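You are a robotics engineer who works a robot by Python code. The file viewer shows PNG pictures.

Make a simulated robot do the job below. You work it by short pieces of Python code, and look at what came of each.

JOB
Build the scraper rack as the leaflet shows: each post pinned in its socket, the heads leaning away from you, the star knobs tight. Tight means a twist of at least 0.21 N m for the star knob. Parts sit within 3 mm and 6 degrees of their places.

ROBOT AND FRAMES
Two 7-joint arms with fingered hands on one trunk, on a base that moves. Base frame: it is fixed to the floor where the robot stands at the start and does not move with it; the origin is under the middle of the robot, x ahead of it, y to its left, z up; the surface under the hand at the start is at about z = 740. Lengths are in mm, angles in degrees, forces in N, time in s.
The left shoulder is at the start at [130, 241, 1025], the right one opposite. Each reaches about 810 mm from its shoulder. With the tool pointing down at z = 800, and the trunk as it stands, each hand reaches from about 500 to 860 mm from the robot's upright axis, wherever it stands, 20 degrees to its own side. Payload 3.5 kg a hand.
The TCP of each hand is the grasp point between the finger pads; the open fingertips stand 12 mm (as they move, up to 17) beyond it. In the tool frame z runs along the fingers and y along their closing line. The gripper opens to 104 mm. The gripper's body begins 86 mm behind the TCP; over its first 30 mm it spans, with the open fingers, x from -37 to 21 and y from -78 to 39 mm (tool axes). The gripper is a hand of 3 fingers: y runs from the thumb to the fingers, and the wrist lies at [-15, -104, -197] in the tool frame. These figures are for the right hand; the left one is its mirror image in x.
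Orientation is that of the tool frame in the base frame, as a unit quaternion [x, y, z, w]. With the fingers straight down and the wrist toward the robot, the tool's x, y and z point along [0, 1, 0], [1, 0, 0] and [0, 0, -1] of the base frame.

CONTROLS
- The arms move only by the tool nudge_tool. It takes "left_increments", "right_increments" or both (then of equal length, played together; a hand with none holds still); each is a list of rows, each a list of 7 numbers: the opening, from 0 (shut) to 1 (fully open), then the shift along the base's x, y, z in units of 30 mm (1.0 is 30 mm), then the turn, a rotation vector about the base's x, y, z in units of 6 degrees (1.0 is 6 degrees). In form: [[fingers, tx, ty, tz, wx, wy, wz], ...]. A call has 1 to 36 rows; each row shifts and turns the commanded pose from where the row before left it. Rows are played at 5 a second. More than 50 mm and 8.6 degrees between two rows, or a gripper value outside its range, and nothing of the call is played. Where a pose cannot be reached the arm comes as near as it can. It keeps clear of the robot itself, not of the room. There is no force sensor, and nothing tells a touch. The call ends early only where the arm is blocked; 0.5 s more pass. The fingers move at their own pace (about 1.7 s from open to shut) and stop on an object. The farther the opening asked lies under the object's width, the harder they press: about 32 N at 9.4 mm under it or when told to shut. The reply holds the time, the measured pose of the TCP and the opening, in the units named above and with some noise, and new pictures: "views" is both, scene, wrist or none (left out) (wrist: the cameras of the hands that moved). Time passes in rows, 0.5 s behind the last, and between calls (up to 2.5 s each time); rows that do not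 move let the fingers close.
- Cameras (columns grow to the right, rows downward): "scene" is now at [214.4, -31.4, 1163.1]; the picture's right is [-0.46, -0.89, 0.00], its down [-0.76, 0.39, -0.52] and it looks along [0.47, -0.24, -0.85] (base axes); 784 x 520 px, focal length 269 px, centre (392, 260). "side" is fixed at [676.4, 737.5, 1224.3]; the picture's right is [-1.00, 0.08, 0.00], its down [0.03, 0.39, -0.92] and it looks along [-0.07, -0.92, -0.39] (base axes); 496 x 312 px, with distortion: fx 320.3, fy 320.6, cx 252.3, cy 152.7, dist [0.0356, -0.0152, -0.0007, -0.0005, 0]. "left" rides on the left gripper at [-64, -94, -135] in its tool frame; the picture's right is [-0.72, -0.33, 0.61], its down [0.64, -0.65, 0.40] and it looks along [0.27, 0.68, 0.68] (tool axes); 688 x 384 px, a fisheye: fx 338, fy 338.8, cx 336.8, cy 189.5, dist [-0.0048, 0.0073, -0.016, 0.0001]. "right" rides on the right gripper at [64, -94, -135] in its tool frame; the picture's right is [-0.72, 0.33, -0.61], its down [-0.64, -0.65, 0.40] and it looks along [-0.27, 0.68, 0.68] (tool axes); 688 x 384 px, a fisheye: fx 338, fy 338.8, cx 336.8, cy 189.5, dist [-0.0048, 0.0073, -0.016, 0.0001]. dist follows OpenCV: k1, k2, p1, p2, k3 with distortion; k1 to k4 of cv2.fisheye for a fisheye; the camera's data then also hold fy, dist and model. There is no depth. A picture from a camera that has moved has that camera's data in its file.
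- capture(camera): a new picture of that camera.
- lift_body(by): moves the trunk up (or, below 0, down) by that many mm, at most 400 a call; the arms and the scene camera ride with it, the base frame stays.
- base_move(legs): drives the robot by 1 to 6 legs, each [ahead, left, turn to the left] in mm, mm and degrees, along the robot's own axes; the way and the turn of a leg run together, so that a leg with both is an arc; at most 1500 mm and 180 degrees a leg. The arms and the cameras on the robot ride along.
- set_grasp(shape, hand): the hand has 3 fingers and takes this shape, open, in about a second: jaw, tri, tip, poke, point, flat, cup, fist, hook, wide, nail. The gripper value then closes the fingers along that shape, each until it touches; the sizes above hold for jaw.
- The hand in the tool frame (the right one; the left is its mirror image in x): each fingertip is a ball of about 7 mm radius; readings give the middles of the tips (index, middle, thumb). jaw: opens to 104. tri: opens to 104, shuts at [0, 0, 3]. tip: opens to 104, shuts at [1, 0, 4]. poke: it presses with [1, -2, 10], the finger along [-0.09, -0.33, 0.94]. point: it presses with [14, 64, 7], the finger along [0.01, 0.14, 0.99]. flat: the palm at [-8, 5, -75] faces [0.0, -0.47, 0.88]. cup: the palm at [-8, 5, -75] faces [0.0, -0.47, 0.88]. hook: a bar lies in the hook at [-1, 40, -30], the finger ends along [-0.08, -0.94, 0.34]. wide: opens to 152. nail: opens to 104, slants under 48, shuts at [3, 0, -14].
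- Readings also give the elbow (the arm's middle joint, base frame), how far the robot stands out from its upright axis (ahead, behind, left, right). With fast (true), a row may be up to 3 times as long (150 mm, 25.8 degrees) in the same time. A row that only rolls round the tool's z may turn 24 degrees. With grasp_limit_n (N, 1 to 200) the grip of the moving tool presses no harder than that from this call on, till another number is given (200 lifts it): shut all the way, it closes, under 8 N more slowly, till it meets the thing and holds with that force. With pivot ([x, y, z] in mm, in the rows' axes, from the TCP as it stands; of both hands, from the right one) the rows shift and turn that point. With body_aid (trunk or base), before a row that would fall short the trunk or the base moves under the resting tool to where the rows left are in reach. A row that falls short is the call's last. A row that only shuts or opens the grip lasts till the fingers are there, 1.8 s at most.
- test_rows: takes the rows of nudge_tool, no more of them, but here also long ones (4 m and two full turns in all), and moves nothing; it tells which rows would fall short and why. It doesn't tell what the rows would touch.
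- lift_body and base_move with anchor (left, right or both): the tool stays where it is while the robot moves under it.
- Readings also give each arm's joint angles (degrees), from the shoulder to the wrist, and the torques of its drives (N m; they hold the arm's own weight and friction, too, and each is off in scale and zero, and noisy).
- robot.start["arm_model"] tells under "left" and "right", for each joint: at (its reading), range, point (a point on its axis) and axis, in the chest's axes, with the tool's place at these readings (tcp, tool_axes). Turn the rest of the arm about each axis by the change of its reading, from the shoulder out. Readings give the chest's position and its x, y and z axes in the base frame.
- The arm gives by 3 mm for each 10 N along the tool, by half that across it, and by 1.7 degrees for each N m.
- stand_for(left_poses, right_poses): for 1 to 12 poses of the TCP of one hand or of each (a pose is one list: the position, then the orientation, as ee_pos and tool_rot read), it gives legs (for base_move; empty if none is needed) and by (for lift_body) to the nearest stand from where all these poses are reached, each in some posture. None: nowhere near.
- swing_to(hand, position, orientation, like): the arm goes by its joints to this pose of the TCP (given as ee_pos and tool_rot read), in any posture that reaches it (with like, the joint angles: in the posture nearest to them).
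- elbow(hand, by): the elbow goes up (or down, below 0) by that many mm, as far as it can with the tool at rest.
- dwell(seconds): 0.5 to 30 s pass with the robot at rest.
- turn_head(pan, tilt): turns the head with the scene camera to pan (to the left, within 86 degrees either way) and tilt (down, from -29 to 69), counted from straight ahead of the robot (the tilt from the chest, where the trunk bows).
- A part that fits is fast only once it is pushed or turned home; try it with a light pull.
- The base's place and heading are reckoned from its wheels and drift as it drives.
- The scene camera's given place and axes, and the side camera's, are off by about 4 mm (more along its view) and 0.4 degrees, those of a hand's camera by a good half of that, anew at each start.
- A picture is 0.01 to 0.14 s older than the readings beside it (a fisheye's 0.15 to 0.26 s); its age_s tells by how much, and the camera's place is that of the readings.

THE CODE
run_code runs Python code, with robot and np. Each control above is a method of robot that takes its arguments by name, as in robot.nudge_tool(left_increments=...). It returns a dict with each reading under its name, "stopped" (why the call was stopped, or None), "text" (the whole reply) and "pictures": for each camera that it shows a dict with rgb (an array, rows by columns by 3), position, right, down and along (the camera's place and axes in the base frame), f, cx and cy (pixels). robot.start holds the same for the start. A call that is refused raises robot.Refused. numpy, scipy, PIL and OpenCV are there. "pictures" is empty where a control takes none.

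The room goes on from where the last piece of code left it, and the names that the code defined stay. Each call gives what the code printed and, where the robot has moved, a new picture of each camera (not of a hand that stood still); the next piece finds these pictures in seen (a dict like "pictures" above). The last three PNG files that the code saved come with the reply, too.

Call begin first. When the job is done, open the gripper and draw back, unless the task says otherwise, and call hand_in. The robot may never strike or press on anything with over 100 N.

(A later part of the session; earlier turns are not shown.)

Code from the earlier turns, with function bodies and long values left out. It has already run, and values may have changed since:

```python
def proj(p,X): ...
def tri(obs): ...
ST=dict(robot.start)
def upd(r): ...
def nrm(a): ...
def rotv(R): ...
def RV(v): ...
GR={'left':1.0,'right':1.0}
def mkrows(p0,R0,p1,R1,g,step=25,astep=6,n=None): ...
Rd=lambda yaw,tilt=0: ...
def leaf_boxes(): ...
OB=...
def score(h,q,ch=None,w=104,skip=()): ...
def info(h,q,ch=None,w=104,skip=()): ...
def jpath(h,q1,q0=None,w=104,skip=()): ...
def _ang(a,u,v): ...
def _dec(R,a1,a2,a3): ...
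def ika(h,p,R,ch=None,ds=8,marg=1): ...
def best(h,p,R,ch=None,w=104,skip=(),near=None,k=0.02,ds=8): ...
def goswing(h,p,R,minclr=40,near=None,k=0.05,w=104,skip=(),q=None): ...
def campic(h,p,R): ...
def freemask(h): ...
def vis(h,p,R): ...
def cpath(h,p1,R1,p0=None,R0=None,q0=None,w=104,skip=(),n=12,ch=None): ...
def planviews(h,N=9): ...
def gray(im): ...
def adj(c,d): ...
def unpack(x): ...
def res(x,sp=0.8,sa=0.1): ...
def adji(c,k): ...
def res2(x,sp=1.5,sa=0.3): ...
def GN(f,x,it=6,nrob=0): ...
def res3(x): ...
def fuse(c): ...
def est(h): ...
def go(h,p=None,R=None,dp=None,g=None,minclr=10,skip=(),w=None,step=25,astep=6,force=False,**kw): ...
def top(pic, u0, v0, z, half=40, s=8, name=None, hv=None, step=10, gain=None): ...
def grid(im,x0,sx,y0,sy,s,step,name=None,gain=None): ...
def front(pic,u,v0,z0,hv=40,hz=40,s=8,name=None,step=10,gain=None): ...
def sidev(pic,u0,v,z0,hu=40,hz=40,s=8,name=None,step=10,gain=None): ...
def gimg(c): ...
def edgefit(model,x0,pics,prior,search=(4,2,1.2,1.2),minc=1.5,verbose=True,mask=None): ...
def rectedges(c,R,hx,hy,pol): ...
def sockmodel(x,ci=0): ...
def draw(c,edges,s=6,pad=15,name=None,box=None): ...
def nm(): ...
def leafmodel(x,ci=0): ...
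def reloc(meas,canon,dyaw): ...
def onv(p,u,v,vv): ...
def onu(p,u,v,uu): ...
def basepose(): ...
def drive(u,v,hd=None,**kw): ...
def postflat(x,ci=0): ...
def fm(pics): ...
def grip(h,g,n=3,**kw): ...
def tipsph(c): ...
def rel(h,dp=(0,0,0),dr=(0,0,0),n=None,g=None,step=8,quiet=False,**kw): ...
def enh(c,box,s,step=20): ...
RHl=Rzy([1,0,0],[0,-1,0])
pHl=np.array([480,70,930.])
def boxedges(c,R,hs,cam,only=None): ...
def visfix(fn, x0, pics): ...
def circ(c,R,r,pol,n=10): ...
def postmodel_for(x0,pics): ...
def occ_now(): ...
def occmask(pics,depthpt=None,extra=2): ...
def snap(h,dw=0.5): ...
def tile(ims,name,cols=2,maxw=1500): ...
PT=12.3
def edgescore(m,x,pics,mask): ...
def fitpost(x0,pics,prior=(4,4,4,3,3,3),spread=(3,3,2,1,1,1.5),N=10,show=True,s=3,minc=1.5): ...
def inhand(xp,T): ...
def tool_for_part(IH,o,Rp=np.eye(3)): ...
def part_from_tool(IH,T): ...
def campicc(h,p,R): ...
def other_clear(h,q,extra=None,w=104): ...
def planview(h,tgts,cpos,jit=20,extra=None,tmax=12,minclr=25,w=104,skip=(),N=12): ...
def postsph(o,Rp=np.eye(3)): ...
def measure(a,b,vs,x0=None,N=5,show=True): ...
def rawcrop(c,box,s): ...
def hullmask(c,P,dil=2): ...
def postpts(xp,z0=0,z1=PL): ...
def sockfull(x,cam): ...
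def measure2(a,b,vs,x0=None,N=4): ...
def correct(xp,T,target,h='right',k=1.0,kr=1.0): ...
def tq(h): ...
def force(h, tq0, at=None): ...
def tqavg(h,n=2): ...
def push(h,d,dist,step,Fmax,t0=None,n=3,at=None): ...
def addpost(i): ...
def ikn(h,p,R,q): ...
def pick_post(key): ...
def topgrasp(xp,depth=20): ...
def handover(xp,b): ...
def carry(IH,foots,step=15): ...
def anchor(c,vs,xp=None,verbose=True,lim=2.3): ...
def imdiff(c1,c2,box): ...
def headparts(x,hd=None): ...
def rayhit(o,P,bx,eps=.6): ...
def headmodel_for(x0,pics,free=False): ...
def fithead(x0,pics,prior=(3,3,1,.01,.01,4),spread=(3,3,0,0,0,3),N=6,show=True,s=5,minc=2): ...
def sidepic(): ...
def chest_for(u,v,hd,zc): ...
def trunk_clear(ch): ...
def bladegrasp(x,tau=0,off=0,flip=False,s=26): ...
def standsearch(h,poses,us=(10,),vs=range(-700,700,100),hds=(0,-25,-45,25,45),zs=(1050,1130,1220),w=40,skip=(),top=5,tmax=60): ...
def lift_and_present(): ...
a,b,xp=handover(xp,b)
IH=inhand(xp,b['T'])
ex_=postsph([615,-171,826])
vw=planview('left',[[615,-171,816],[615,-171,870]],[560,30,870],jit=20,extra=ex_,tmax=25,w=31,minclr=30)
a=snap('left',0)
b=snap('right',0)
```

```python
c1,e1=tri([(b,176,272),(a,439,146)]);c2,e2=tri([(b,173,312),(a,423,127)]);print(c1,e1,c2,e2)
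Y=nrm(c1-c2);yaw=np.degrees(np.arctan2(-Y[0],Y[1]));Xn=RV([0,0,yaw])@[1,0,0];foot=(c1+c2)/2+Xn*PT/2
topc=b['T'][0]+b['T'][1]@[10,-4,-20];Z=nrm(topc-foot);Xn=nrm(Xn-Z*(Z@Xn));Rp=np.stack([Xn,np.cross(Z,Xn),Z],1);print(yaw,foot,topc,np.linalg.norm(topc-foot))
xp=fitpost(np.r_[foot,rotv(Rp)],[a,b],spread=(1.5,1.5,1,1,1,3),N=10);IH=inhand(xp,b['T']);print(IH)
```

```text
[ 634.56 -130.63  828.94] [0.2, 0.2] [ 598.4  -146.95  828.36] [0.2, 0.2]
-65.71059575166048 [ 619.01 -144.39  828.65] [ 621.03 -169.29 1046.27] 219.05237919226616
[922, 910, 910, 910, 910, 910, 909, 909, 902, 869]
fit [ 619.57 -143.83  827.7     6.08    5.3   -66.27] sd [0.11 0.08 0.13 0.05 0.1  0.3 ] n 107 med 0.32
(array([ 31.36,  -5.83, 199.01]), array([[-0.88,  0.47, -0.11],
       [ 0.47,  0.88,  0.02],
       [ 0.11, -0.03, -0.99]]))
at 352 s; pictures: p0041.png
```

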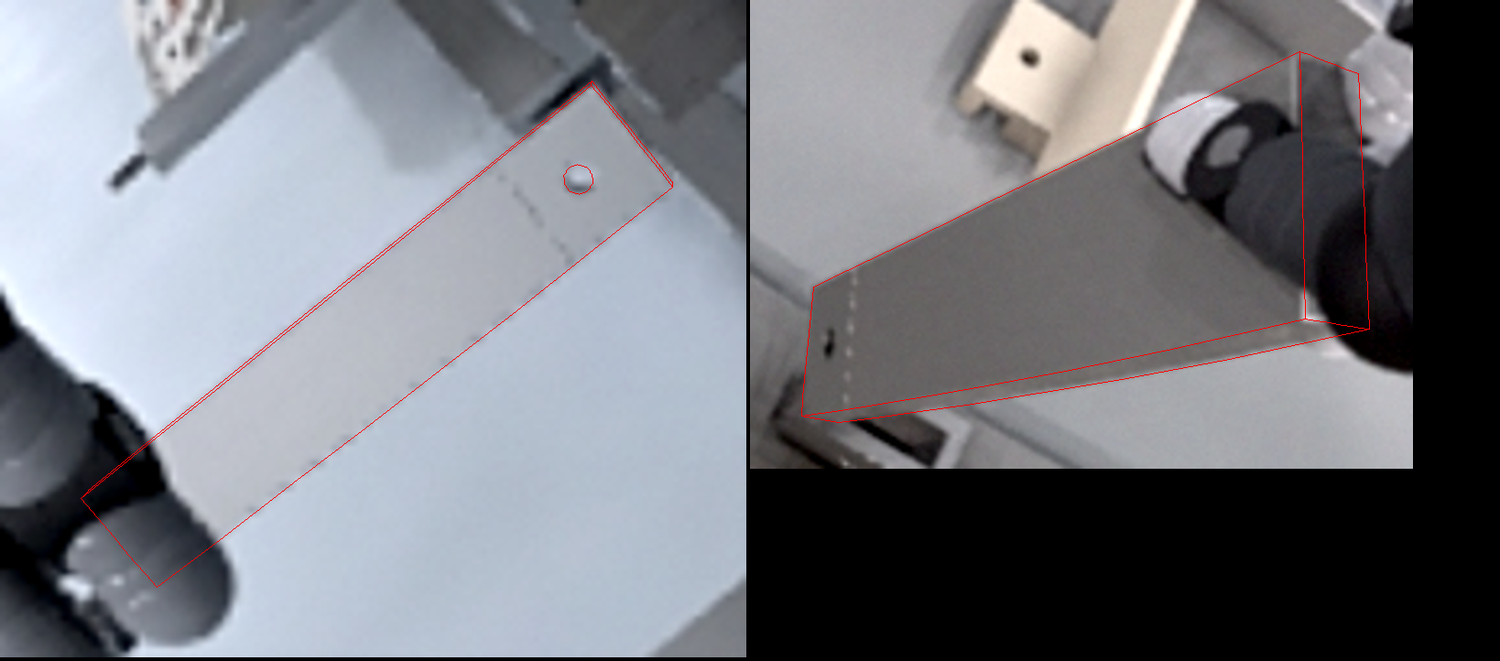

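```python
pT,RT=tool_for_part(IH,[615,-171,829]);c=cpath('right',pT,RT,w=40);print(pT,RT[:,2],RT[:,1],c)
assert c['clr'][0]>25 and c['err']<1
dr=rotv(RT@b['T'][1].T)
rel('right',np.array([615,-171,829])-xp[:3],dr,n=30,pivot=xp[:3]-b['T'][0])
b=snap('right');a=snap('left',0);print(b['tips'])
xp=fitpost(part_from_tool(IH,b['T']),[a,b],spread=(1.5,1.5,1,1,1,2),N=6);IH=inhand(xp,b['T']);print(IH)
```

```text
[ 623.61 -173.74 1030.35] [ 0.11 -0.03 -0.99] [0.47 0.88 0.02] {'q': array([ 91.22,  45.22, -82.45,  74.23, 103.36, -58.16, -39.62]), 'clr': (98.5, 'leaf', 14), 'm': 51, 'err': np.float64(0.0), 'self': 206}
r at [ 624.1 -174.2 1029.7] w 0.0 tq [15.41, 1.19, 6.68, 0.57, 0.38, 0.79, 0.17]
[[  3.4   8.7   4.8]
 [-10.   -8.1  -3.7]
 [ 23.6   0.3  -2.8]]
[841, 840, 840, 840, 702, 684]
fit [ 615.07 -169.1   826.39    0.63    0.12    0.93] sd [0.09 0.09 0.18 0.04 0.06 0.24] n 98 med 0.15
(array([ 33.38,  -3.16, 200.47]), array([[-0.87,  0.48, -0.12],
       [ 0.48,  0.88,  0.01],
       [ 0.11, -0.05, -0.99]]))
at 359 s; pictures: scene, right, side, p0042.png
```

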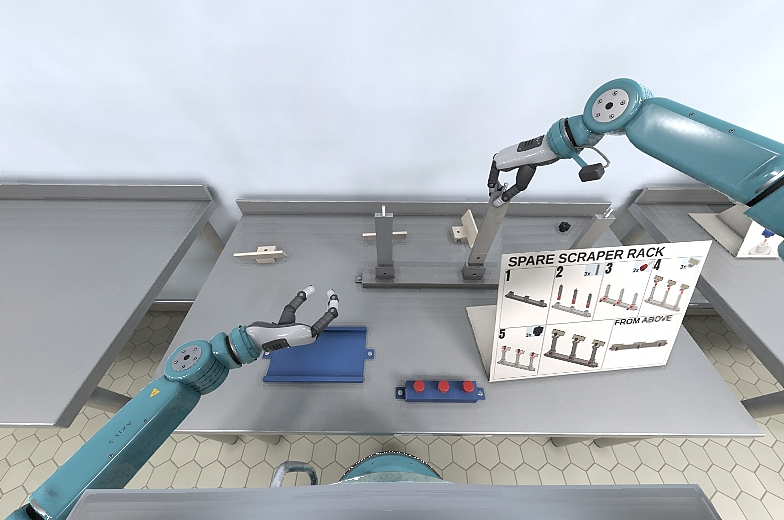

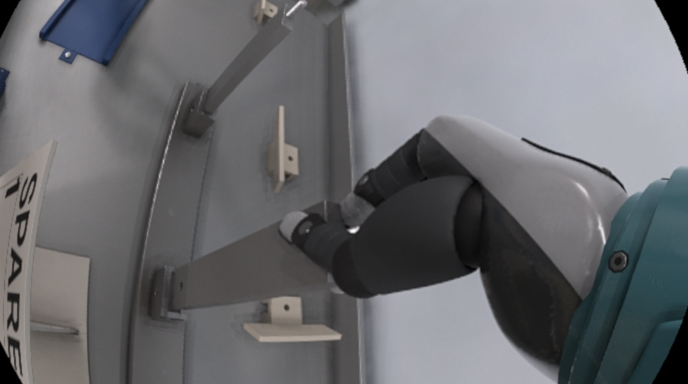

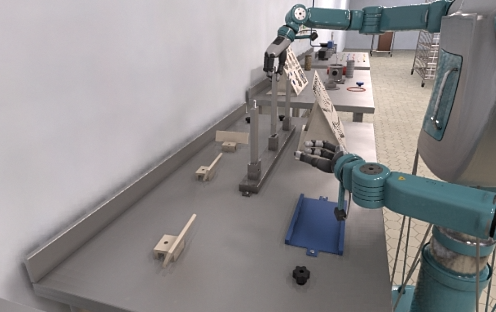

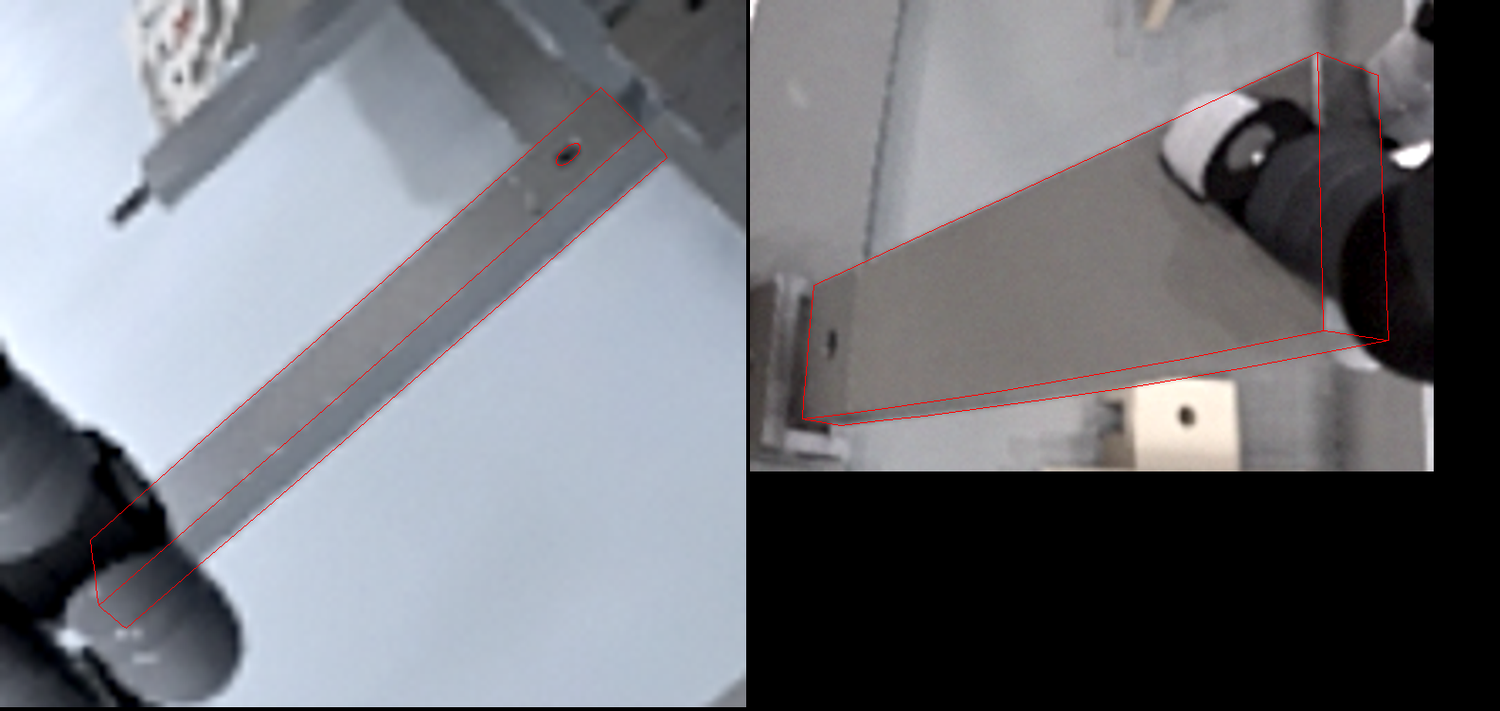

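```python
pv=vw[0]+[-5,25,0];c=cpath('left',pv,vw[1],w=31);print(c,other_clear('left',c['q'],postsph([615,-171,826]),31))
if c['clr'][0]<24:pv=vw[0]
go('left',pv,vw[1],step=15,astep=4,minclr=22)
a=snap('left');b=snap('right',0);print(b['tips']);xp=measure2(a,b,-171)
```

```text
{'q': array([ 46.25,  -1.75, -53.58,  54.47, -78.16,  55.87, -20.58]), 'clr': (33.4, 'post1', 27), 'm': 21, 'err': np.float64(0.1), 'self': 40} 83.06252491883403
l at [ 500.5 -121.1  877.6] err [ 0.3 -0.7 -1.4] [-0.1  0.1  0. ] w 28.9 q [47, -2, -54, 54, -77, 56, -21] clr (33.4, 'post1', 27)
[[  3.4   8.7   4.8]
 [-10.   -8.1  -3.7]
 [ 23.6   0.3  -2.8]]
left socket seen off by [ 0.81  0.41 -0.65] [(648, [0.8, 0.4, -0.6]), (648, [0.8, 0.4, -0.6]), (648, [0.8, 0.4, -0.6]), (648, [0.8, 0.4, -0.6]), (648, [0.8, 0.4, -0.6]), (648, [0.8, 0.4, -0.6])]
right socket seen off by [-0.65 -0.82 -0.33] [(307, [-0.7, -0.8, -0.3]), (307, [-0.6, -0.8, -0.3]), (306, [-0.7, -0.9, -0.3]), (307, [-0.6, -0.8, -0.3]), (307, [-0.7, -0.9, -0.3]), (294, [-0.8, -0.1, -0.3])]
pred [ 615.25 -169.38  826.36    0.6     0.1     0.93]
[618, 617, 616, 616]
fit [ 615.89 -168.19  826.52    0.72   -0.01    0.6 ] sd [0.08 0.09 0.06 0.05 0.08 0.18] n 72 med 0.11
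at 365 s; pictures: scene, left, side, p0043.png
```

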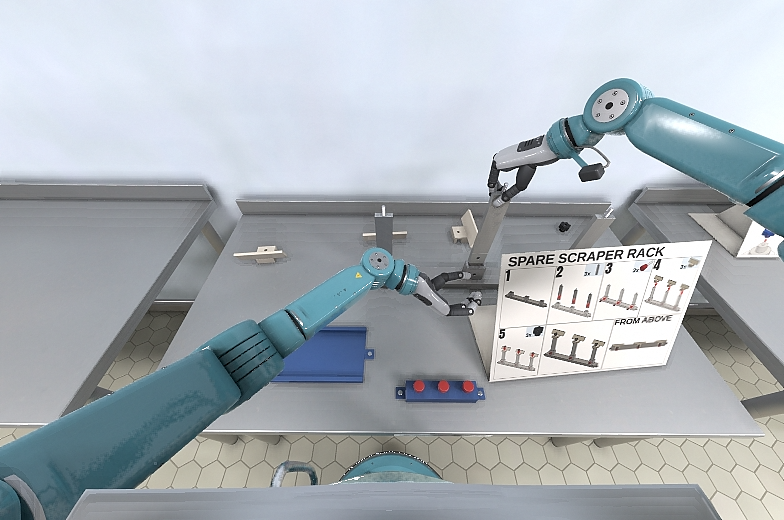

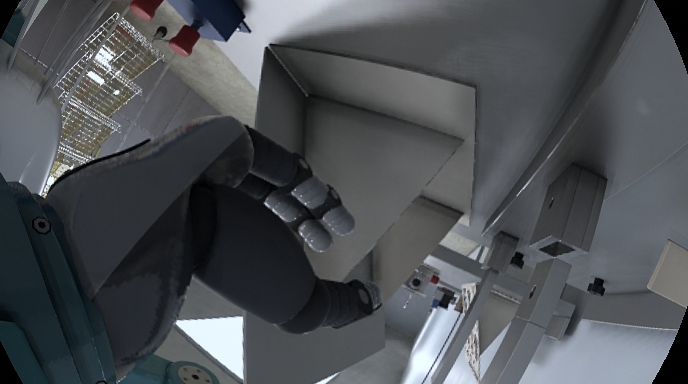

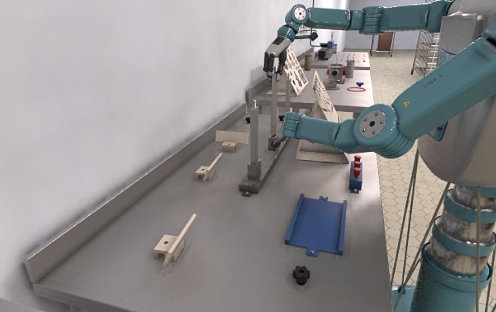

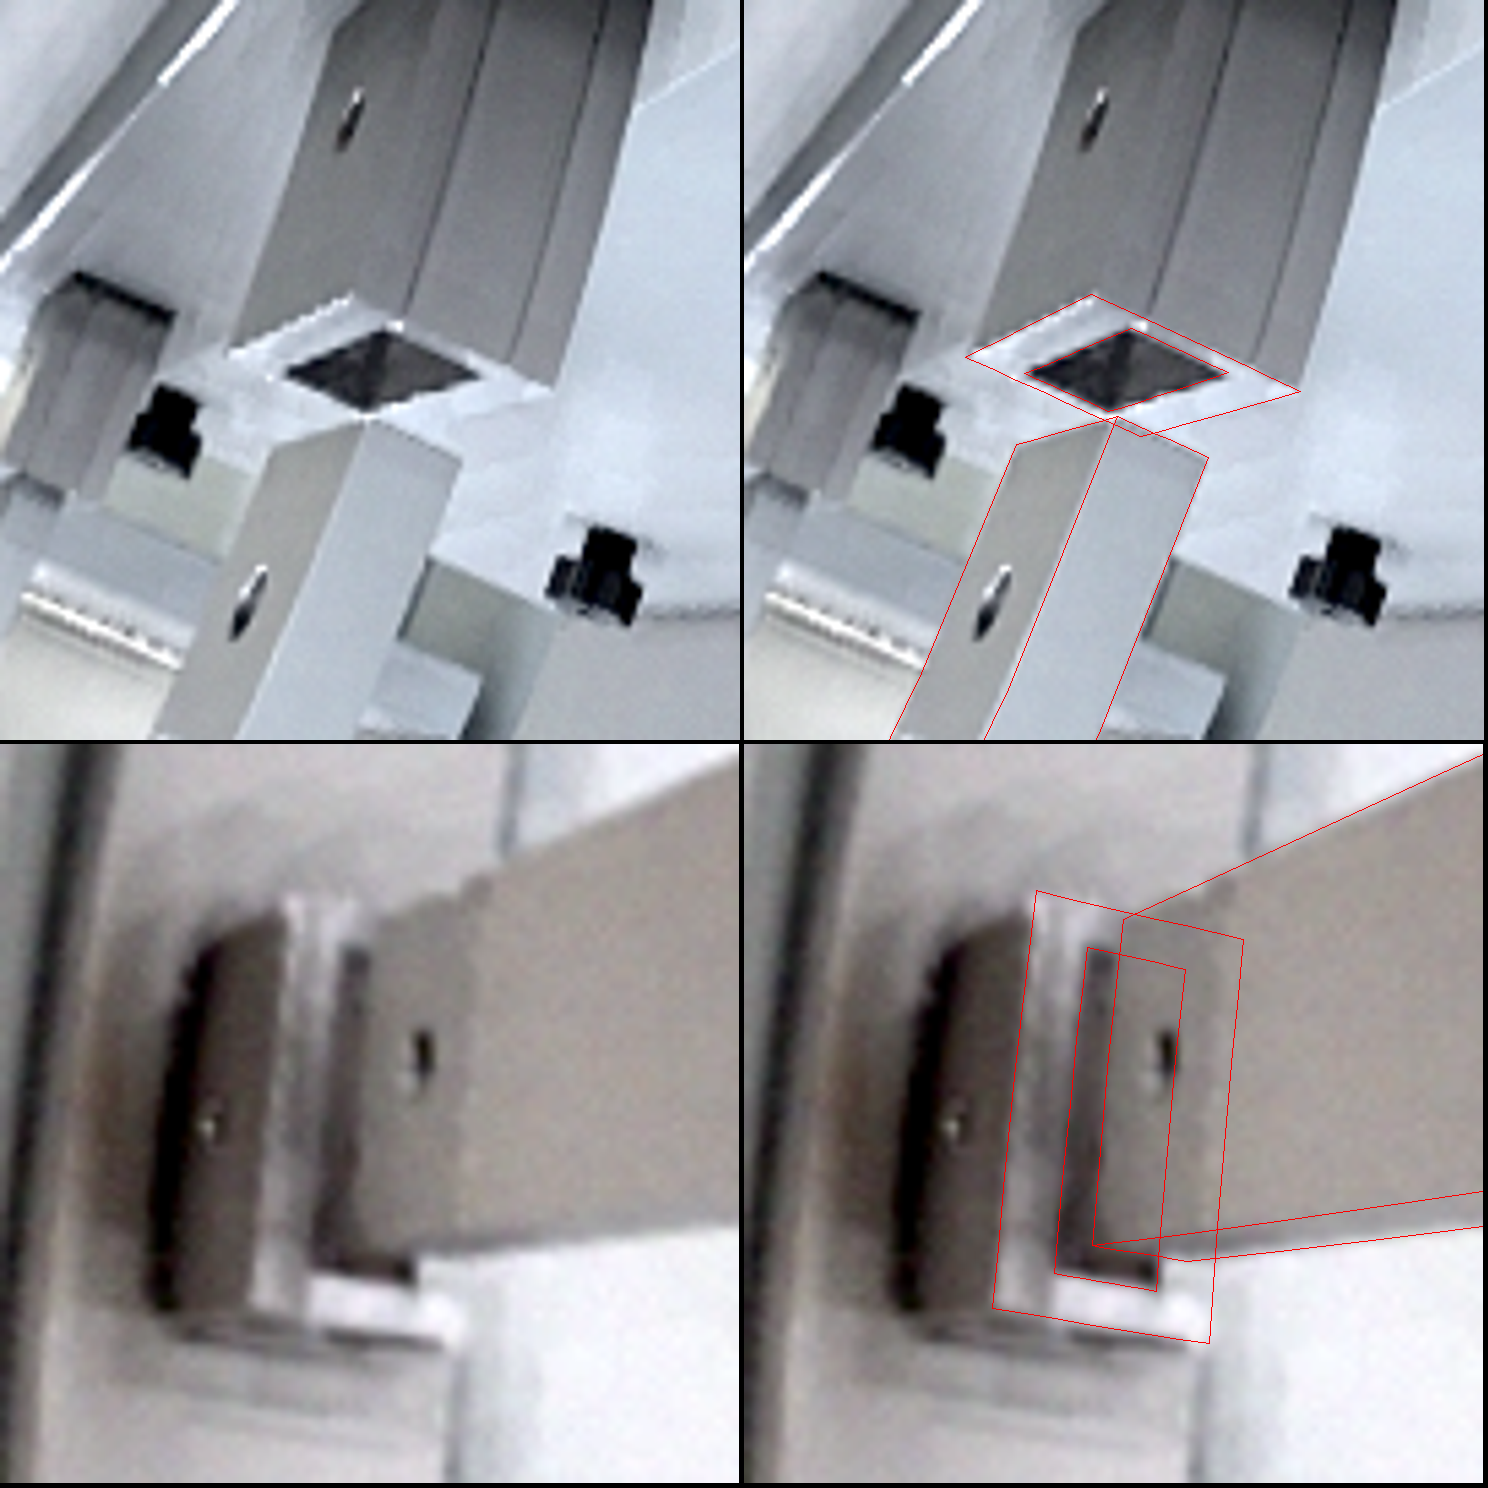

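```python
B=anchor(b,-171,xp,False)
correct(xp,B['T'],[615,-171,820],kr=.9)
a=snap('left');b=snap('right',0);xp=measure2(a,b,-171,np.r_[615,-171,820,0,0,0.])
```

```text
r at [ 623.6 -174.8 1023.1] w 0.0 tq [15.35, 1.04, 6.84, 0.64, 0.45, 0.76, 0.13]
left socket seen off by [ 0.81  0.44 -0.76] [(553, [0.8, 0.4, -0.8]), (553, [0.8, 0.4, -0.8]), (545, [0.8, 0.4, -0.8]), (553, [0.8, 0.4, -0.8]), (553, [0.8, 0.4, -0.8]), (553, [0.8, 0.4, -0.8])]
right socket seen off by [ 0.36 -0.67  0.02] [(213, [0.3, -0.7, 0.0]), (216, [0.4, -0.7, 0.0]), (213, [0.4, -0.7, 0.0]), (212, [0.3, -0.7, -0.0]), (213, [0.3, -0.7, 0.0]), (212, [0.3, -0.7, -0.0])]
pred [ 615. -171.  820.    0.    0.    0.]
[622, 622, 621, 621]
fit [ 615.01 -170.41  820.52    0.25   -0.03    0.63] sd [0.08 0.11 0.07 0.05 0.07 0.17] n 65 med 0.18
at 366 s; pictures: scene, right, side, p0044.png
```

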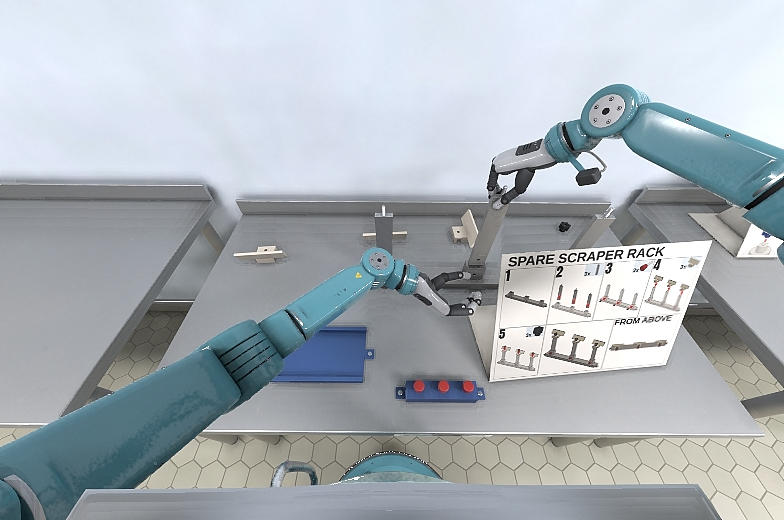

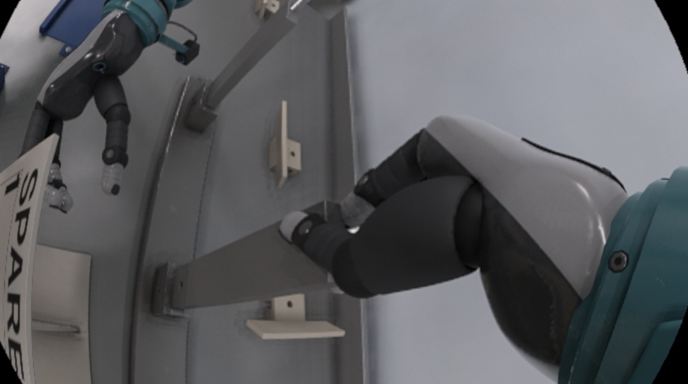

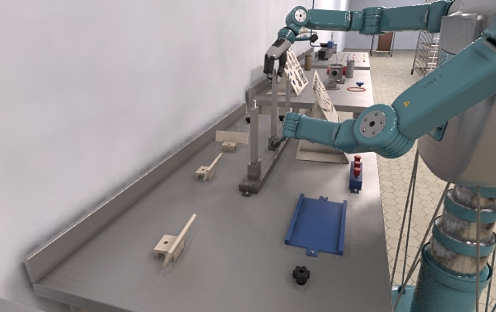

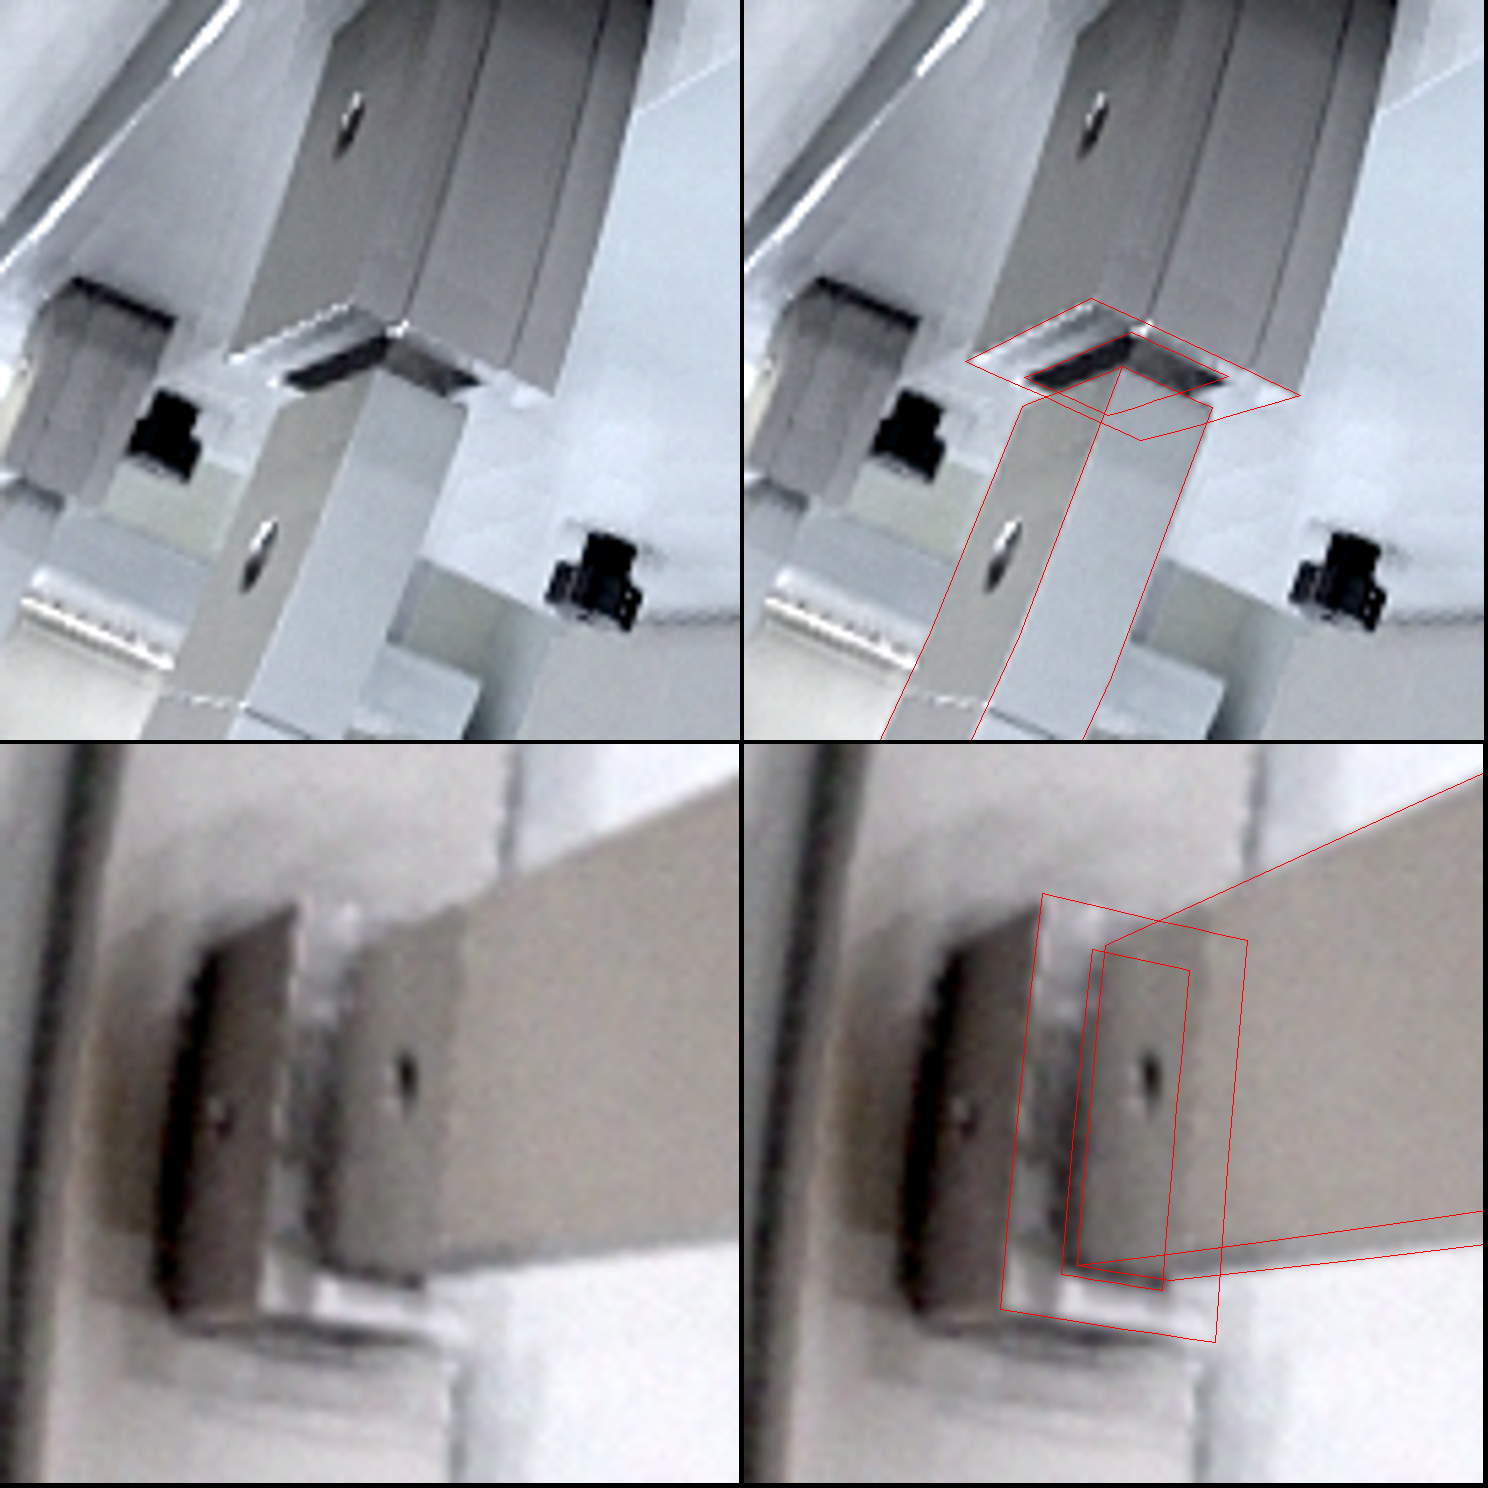

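```python
correct(xp,b['T'],[615,-171,819],kr=.7);t0_=tqavg('right',1)
s,F=push('right',[0,0,-1],10,2,2.8,t0_)
if np.linalg.norm(F)<2.8:
    s,F=push('right',[0,0,-1],36,6,4,t0_)
    if np.linalg.norm(F)<4:push('right',[0,0,-1],14,2,6,t0_)
print(ST['right_fingertips'])
```

```text
r at [ 622.5 -173.8 1021.8] w 0.0 tq [15.99, 1.23, 6.8, 0.18, 0.38, 0.89, 0.15]
2.0 [ 622.8 -174.5 1021. ] F [ 0.5  0.2 -0.3] w 0.0
4.0 [ 622.7 -173.8 1017.8] F [ 0.6 -0.  -0.5] w 0.0
6.0 [ 623.  -174.1 1016.2] F [-0.   0.1 -0.2] w 0.0
8.0 [ 622.6 -174.2 1014.3] F [ 0.7  0.5 -0.8] w 0.0
10.0 [ 623.4 -174.1 1011.5] F [ 0.5  0.6 -0.3] w 0.0
6.0 [ 622.9 -173.7 1005.9] F [ 0.6  0.3 -0.7] w 0.0
12.0 [ 622.7 -174.2  999. ] F [0.2 0.3 0.5] w 0.0
18.0 [ 622.5 -173.8  993.4] F [ 0.6  0.2 -0.3] w 0.0
24.0 [ 622.6 -173.3  985.7] F [ 0.8  0.2 -0.4] w 0.0
30.0 [ 622.6 -173.7  981.2] F [ 0.7 -0.  -0.4] w 0.0
36.0 [ 622.1 -173.9  975.9] F [ 0.3  0.  -0.5] w 0.0
2.0 [ 622.9 -173.6  973.5] F [ 0.4  0.2 -0.2] w 0.0
4.0 [ 623.1 -174.6  971.1] F [ 0.3  0.4 -0.5] w 0.0
6.0 [ 622.7 -173.5  969.3] F [-0.1  0.2 -0.8] w 0.0
8.0 [ 622.9 -173.5  968.6] F [ 0.3  0.7 -6. ] w 0.0
[[3.4, 8.7, 4.8], [-10.0, -8.1, -3.7], [23.1, 1.9, -2.3]]
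at 380 s; pictures: scene, right, side
```

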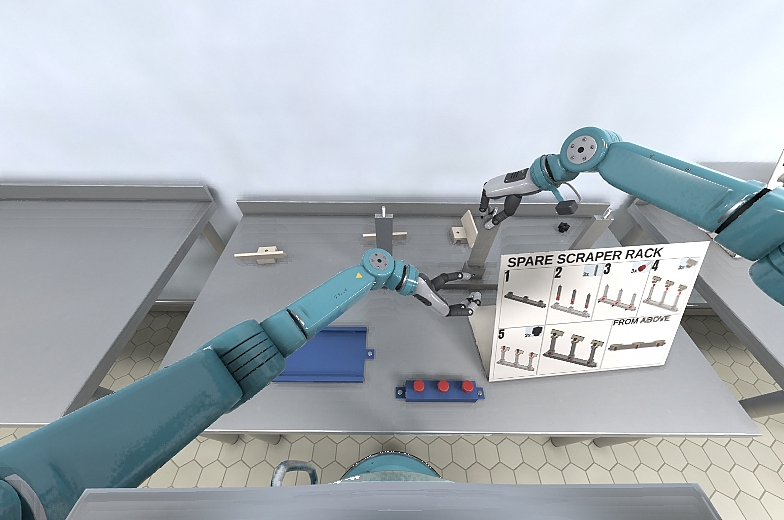

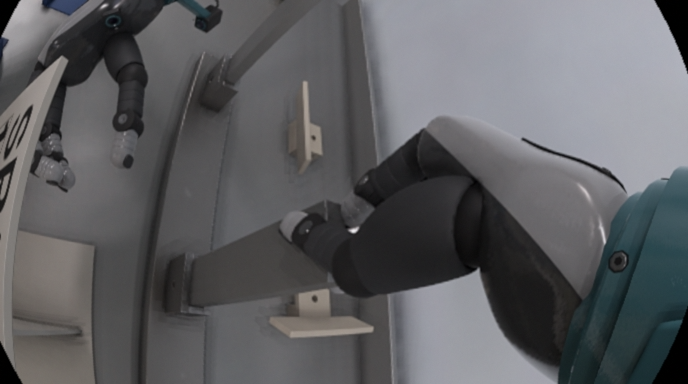

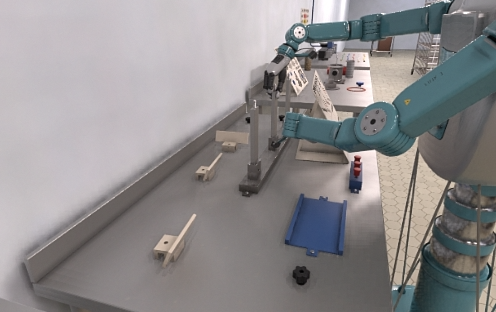

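```python
rel('right',[0,0,2],n=2)
p,R=est('right');rows=mkrows(p,R,np.array([616,-171,968.]),Rd(0),0,n=18)
for i,row in enumerate(rows):row[0]=min(0.35,0.05+0.016*i)
r=upd(robot.nudge_tool(right_increments=rows,views='none'));GR['right']=rows[-1][0];print(r['stopped'],r['right_fingertips'],est('right')[0],force('right',t0_))
grip('right',40/104,n=3)
b=snap('right');print(b['tips'])
```

```text
r at [ 621.9 -173.5  969.1] w 0.0 tq [13.61, 1.08, 5.05, 0.88, 0.27, 0.48, 0.14]
None [[6.5, 23.9, 3.8], [-11.2, 24.3, 3.8], [0.2, -25.0, 3.1]] [ 617.08 -171.27  967.36] [ 3.89 -2.69 -3.49]
r width 38.0 tips [[6.2, 26.9, 4.3], [-11.3, 26.8, 3.4], [-0.7, -28.1, 2.8]] None
[[  6.2  26.9   4.3]
 [-11.3  26.8   3.4]
 [ -0.7 -28.1   2.8]]
at 386 s; pictures: scene, right, side
```

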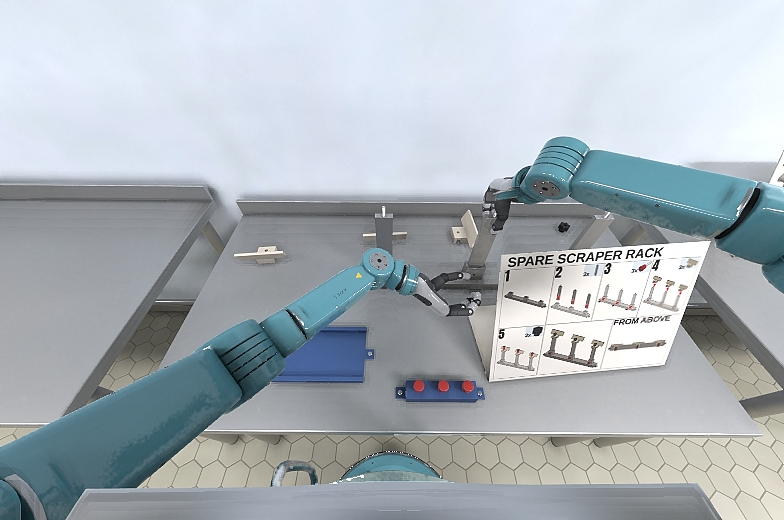

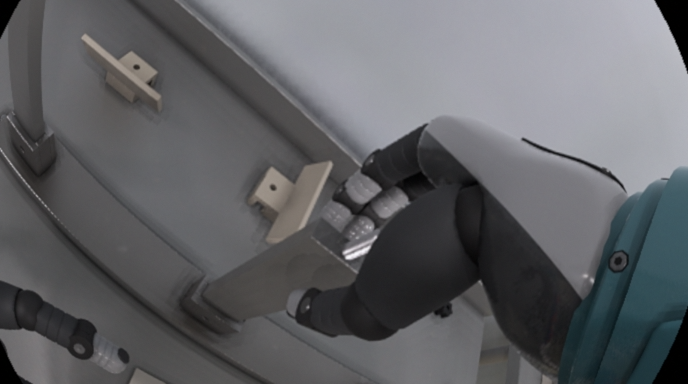

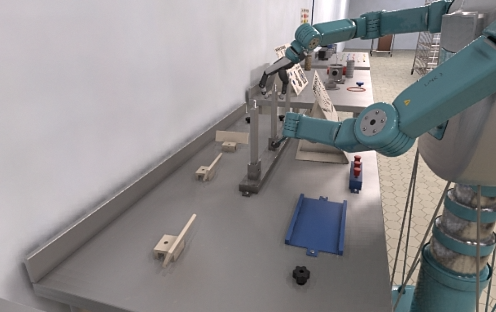

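```python
rel('right',[0,0,75],step=12);addpost(2)
b=snap('right');a=snap('left',0)
xq=fitpost([615,-171,767,0,0,0],[a,b],spread=(1,1,1,.3,.3,.5),N=2,show=False)
go('right',[600,-171,1110],Rd(0));go('right',[470,-300,1130],Rd(0))
p0,R0=est('left');R1=RV([0,0,-20])@RHl;p1=np.array([451,200,921.])
go('left',p1,R1,step=15,astep=4,minclr=22)
vw=planview('left',[[312,-5,790],[312,-105,790]],[440,20,850],jit=15,tmax=25,w=31,minclr=30)
```

```text
r at [ 617.  -171.8 1040.7] w 38.0 tq [13.71, 0.25, 5.94, 0.16, -0.35, 0.31, 0.08]
[739, 738]
fit [ 617.02 -171.78  764.44    0.26   -0.58   -0.22] sd [0.1  0.14 0.12 0.04 0.03 0.16] n 81 med 0.23
r at [ 600.  -170.2 1111.5] err [0.  0.8 1.5] [0.  0.2 0. ] w 38.0 q [103, 47, -85, 97, 67, -76, 53] clr (31.4, 'stud2', 14)
r at [ 470.1 -300.2 1132.5] err [ 0.1 -0.2  2.5] [0.  0.1 0.1] w 38.0 q [104, 81, -78, 122, 77, -79, 42] clr (90.5, 'stud2', 0)
l at [451.1 198.9 921.7] err [ 0.1 -1.1  0.7] [ 0.2  0.1 -0.2] w 28.9 q [-5, 38, -18, 110, -52, 32, -9] clr (50.1, 'post1', 27)
147 view [290. -79. 864.] [-0.3  -0.94 -0.18] [-0.9   0.34 -0.26] {'q': array([ 44.41,   2.43, -66.15,  65.84, -71.95,  88.22, -12.57]), 'clr': (47.7, 'pinholder', 0), 'm': 25, 'err': np.float64(0.1), 'self': 46} other 339
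at 396 s; pictures: scene, right, left, side
```

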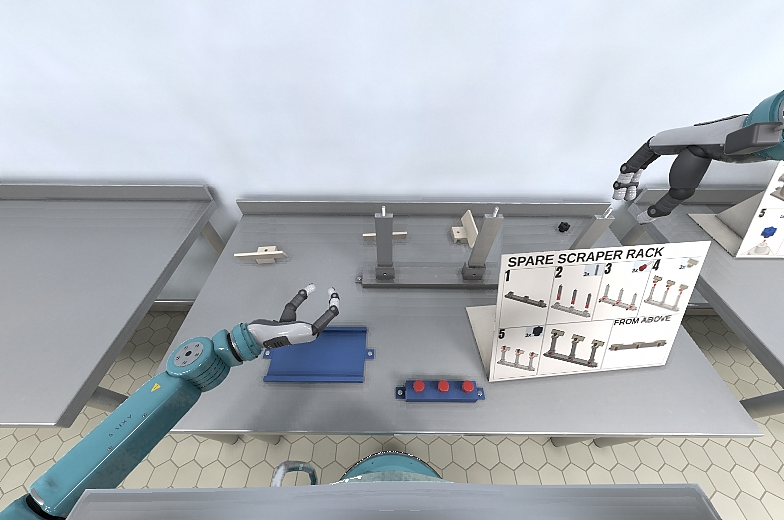

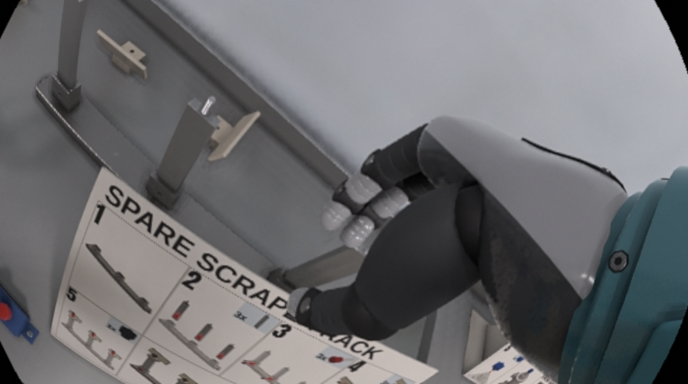

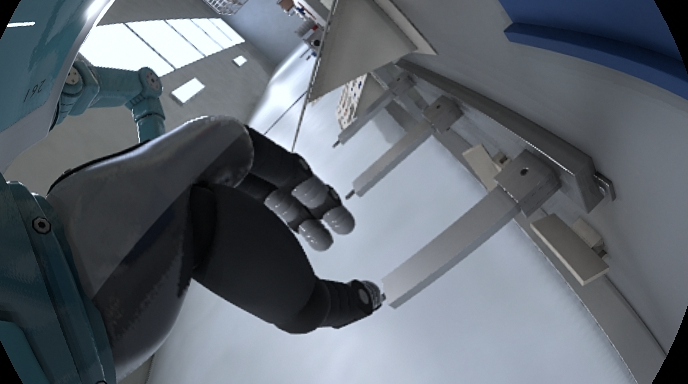

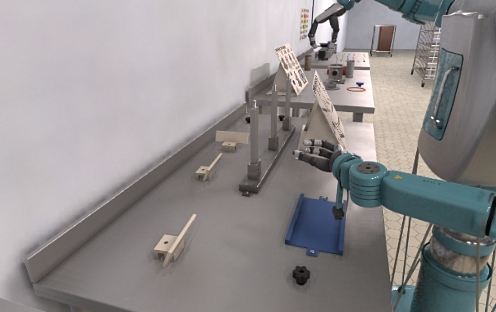

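```python
go('left',vw[0],vw[1],step=20,astep=5,minclr=25);PV=snap('left')
uv=proj(PV,[[312,-5,790],[312,-105,790]]);print(uv)
tile([front(PV,312,-5,780,30,40,8,step=5),front(PV,312,-55,780,30,40,8,step=5),front(PV,312,-105,780,30,40,8,step=5)],nm(),cols=3)
```

```text
l at [290.1 -79.8 864.5] err [ 0.2 -0.9  0.3] [-0.3  0.2 -0.1] w 28.9 q [44, 2, -66, 66, -72, 88, -13] clr (47.7, 'pinholder', 0)
[[376.94  37.55]
 [484.16 197.96]]
at 401 s; pictures: scene, left, side, p0045.png
```

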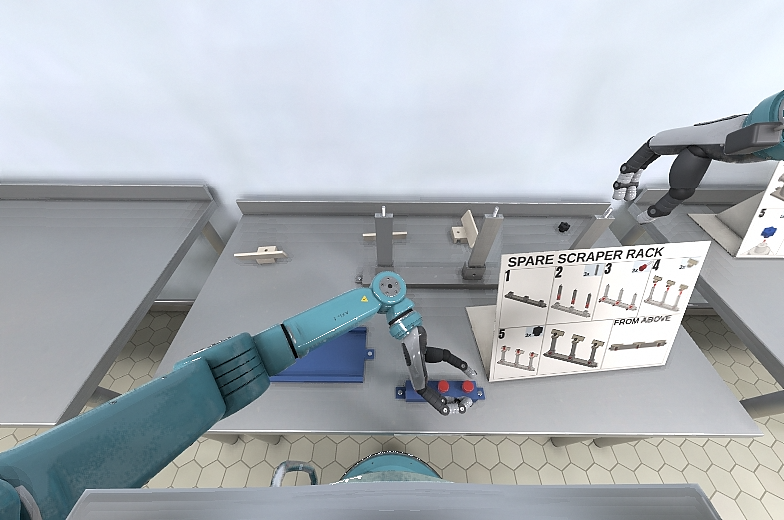

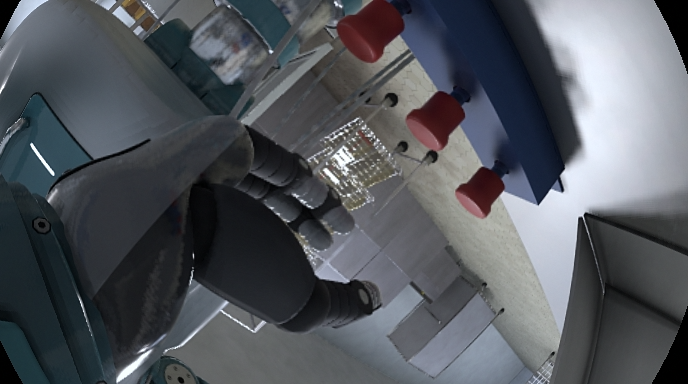

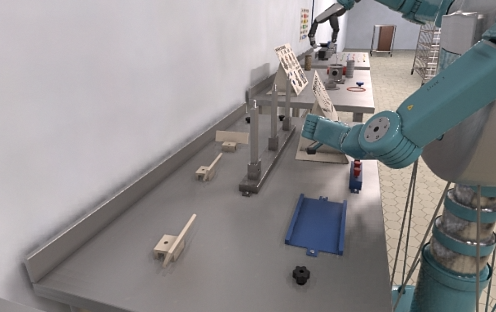

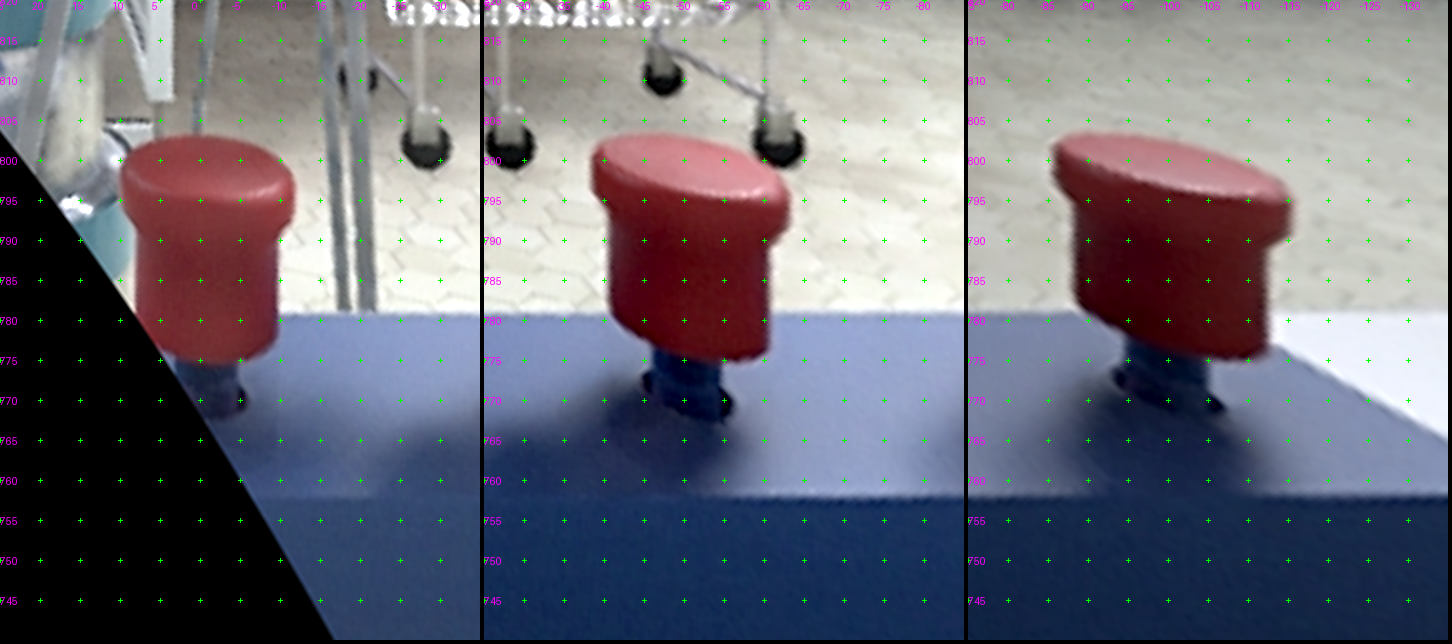

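```python
go('left',[430,120,950],RHl,step=20,astep=5,minclr=25)
go('right',[470,60,1090],Rd(20),minclr=25)
ims=[]
for sh in('tip','tri','jaw'):
    r=upd(robot.set_grasp(shape=sh,hand='left'));print(sh,r['left_gripper_width'],r['left_fingertips'])
    for g in(.35,.17):grip('left',g,n=2)
    c=snap('right');d=snap('left',0);u=proj(c,est('left')[0]-[30,0,0])[0].astype(int)
    ims+=[rawcrop(c,(u[0]-70,u[1]-70,u[0]+70,u[1]+70),3.4),rawcrop(d,(220,130,420,350),2.2)]
tile(ims[::2]+ims[1::2],nm(),cols=3)
```

```text
l at [430.  121.3 949.7] err [ 0.   1.3 -0.3] [-0.2  0.1  0.1] w 28.9 q [-17, 10, -22, 126, -126, 17, 38] clr (52.2, 'pinholder', 1)
r at [ 467.7   60.3 1088.2] err [-2.3  0.3 -1.8] [-0.1 -0.1 -0.4] w 38.0 q [105, 21, -87, 114, 64, -83, 76] clr (95.2, 'leaf', 7)
tip 97.2 [[-0.6, 57.4, 3.0], [9.2, -2.9, -42.5], [-0.1, -58.4, 2.7]]
l width 34.8 tips [[0.4, 20.5, 2.3], [9.1, -4.7, -48.1], [0.2, -22.2, 2.0]] None
l width 18.1 tips [[-0.6, 15.4, 3.9], [8.3, -3.8, -47.1], [-0.3, -16.0, 3.1]] None
tri 92.5 [[-7.4, 58.4, 2.5], [8.8, 50.8, 4.5], [-0.1, -58.2, 2.4]]
l width 35.1 tips [[-9.3, 25.9, 3.6], [8.5, 24.9, 3.5], [-0.6, -25.6, 3.4]] None
l width 16.6 tips [[-9.2, 15.7, 4.6], [8.7, 15.0, 3.9], [0.2, -15.3, 3.7]] None
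jaw 101.3 [[-6.2, 58.2, 2.6], [11.3, 57.2, 3.5], [0.2, -58.1, 2.7]]
l width 35.2 tips [[-6.1, 24.1, 3.8], [11.3, 25.5, 3.9], [0.1, -26.3, 3.0]] None
l width 17.6 tips [[-6.2, 16.2, 3.7], [10.8, 16.1, 3.8], [0.9, -16.0, 2.2]] None
at 424 s; pictures: scene, right, left, side, p0046.png
```

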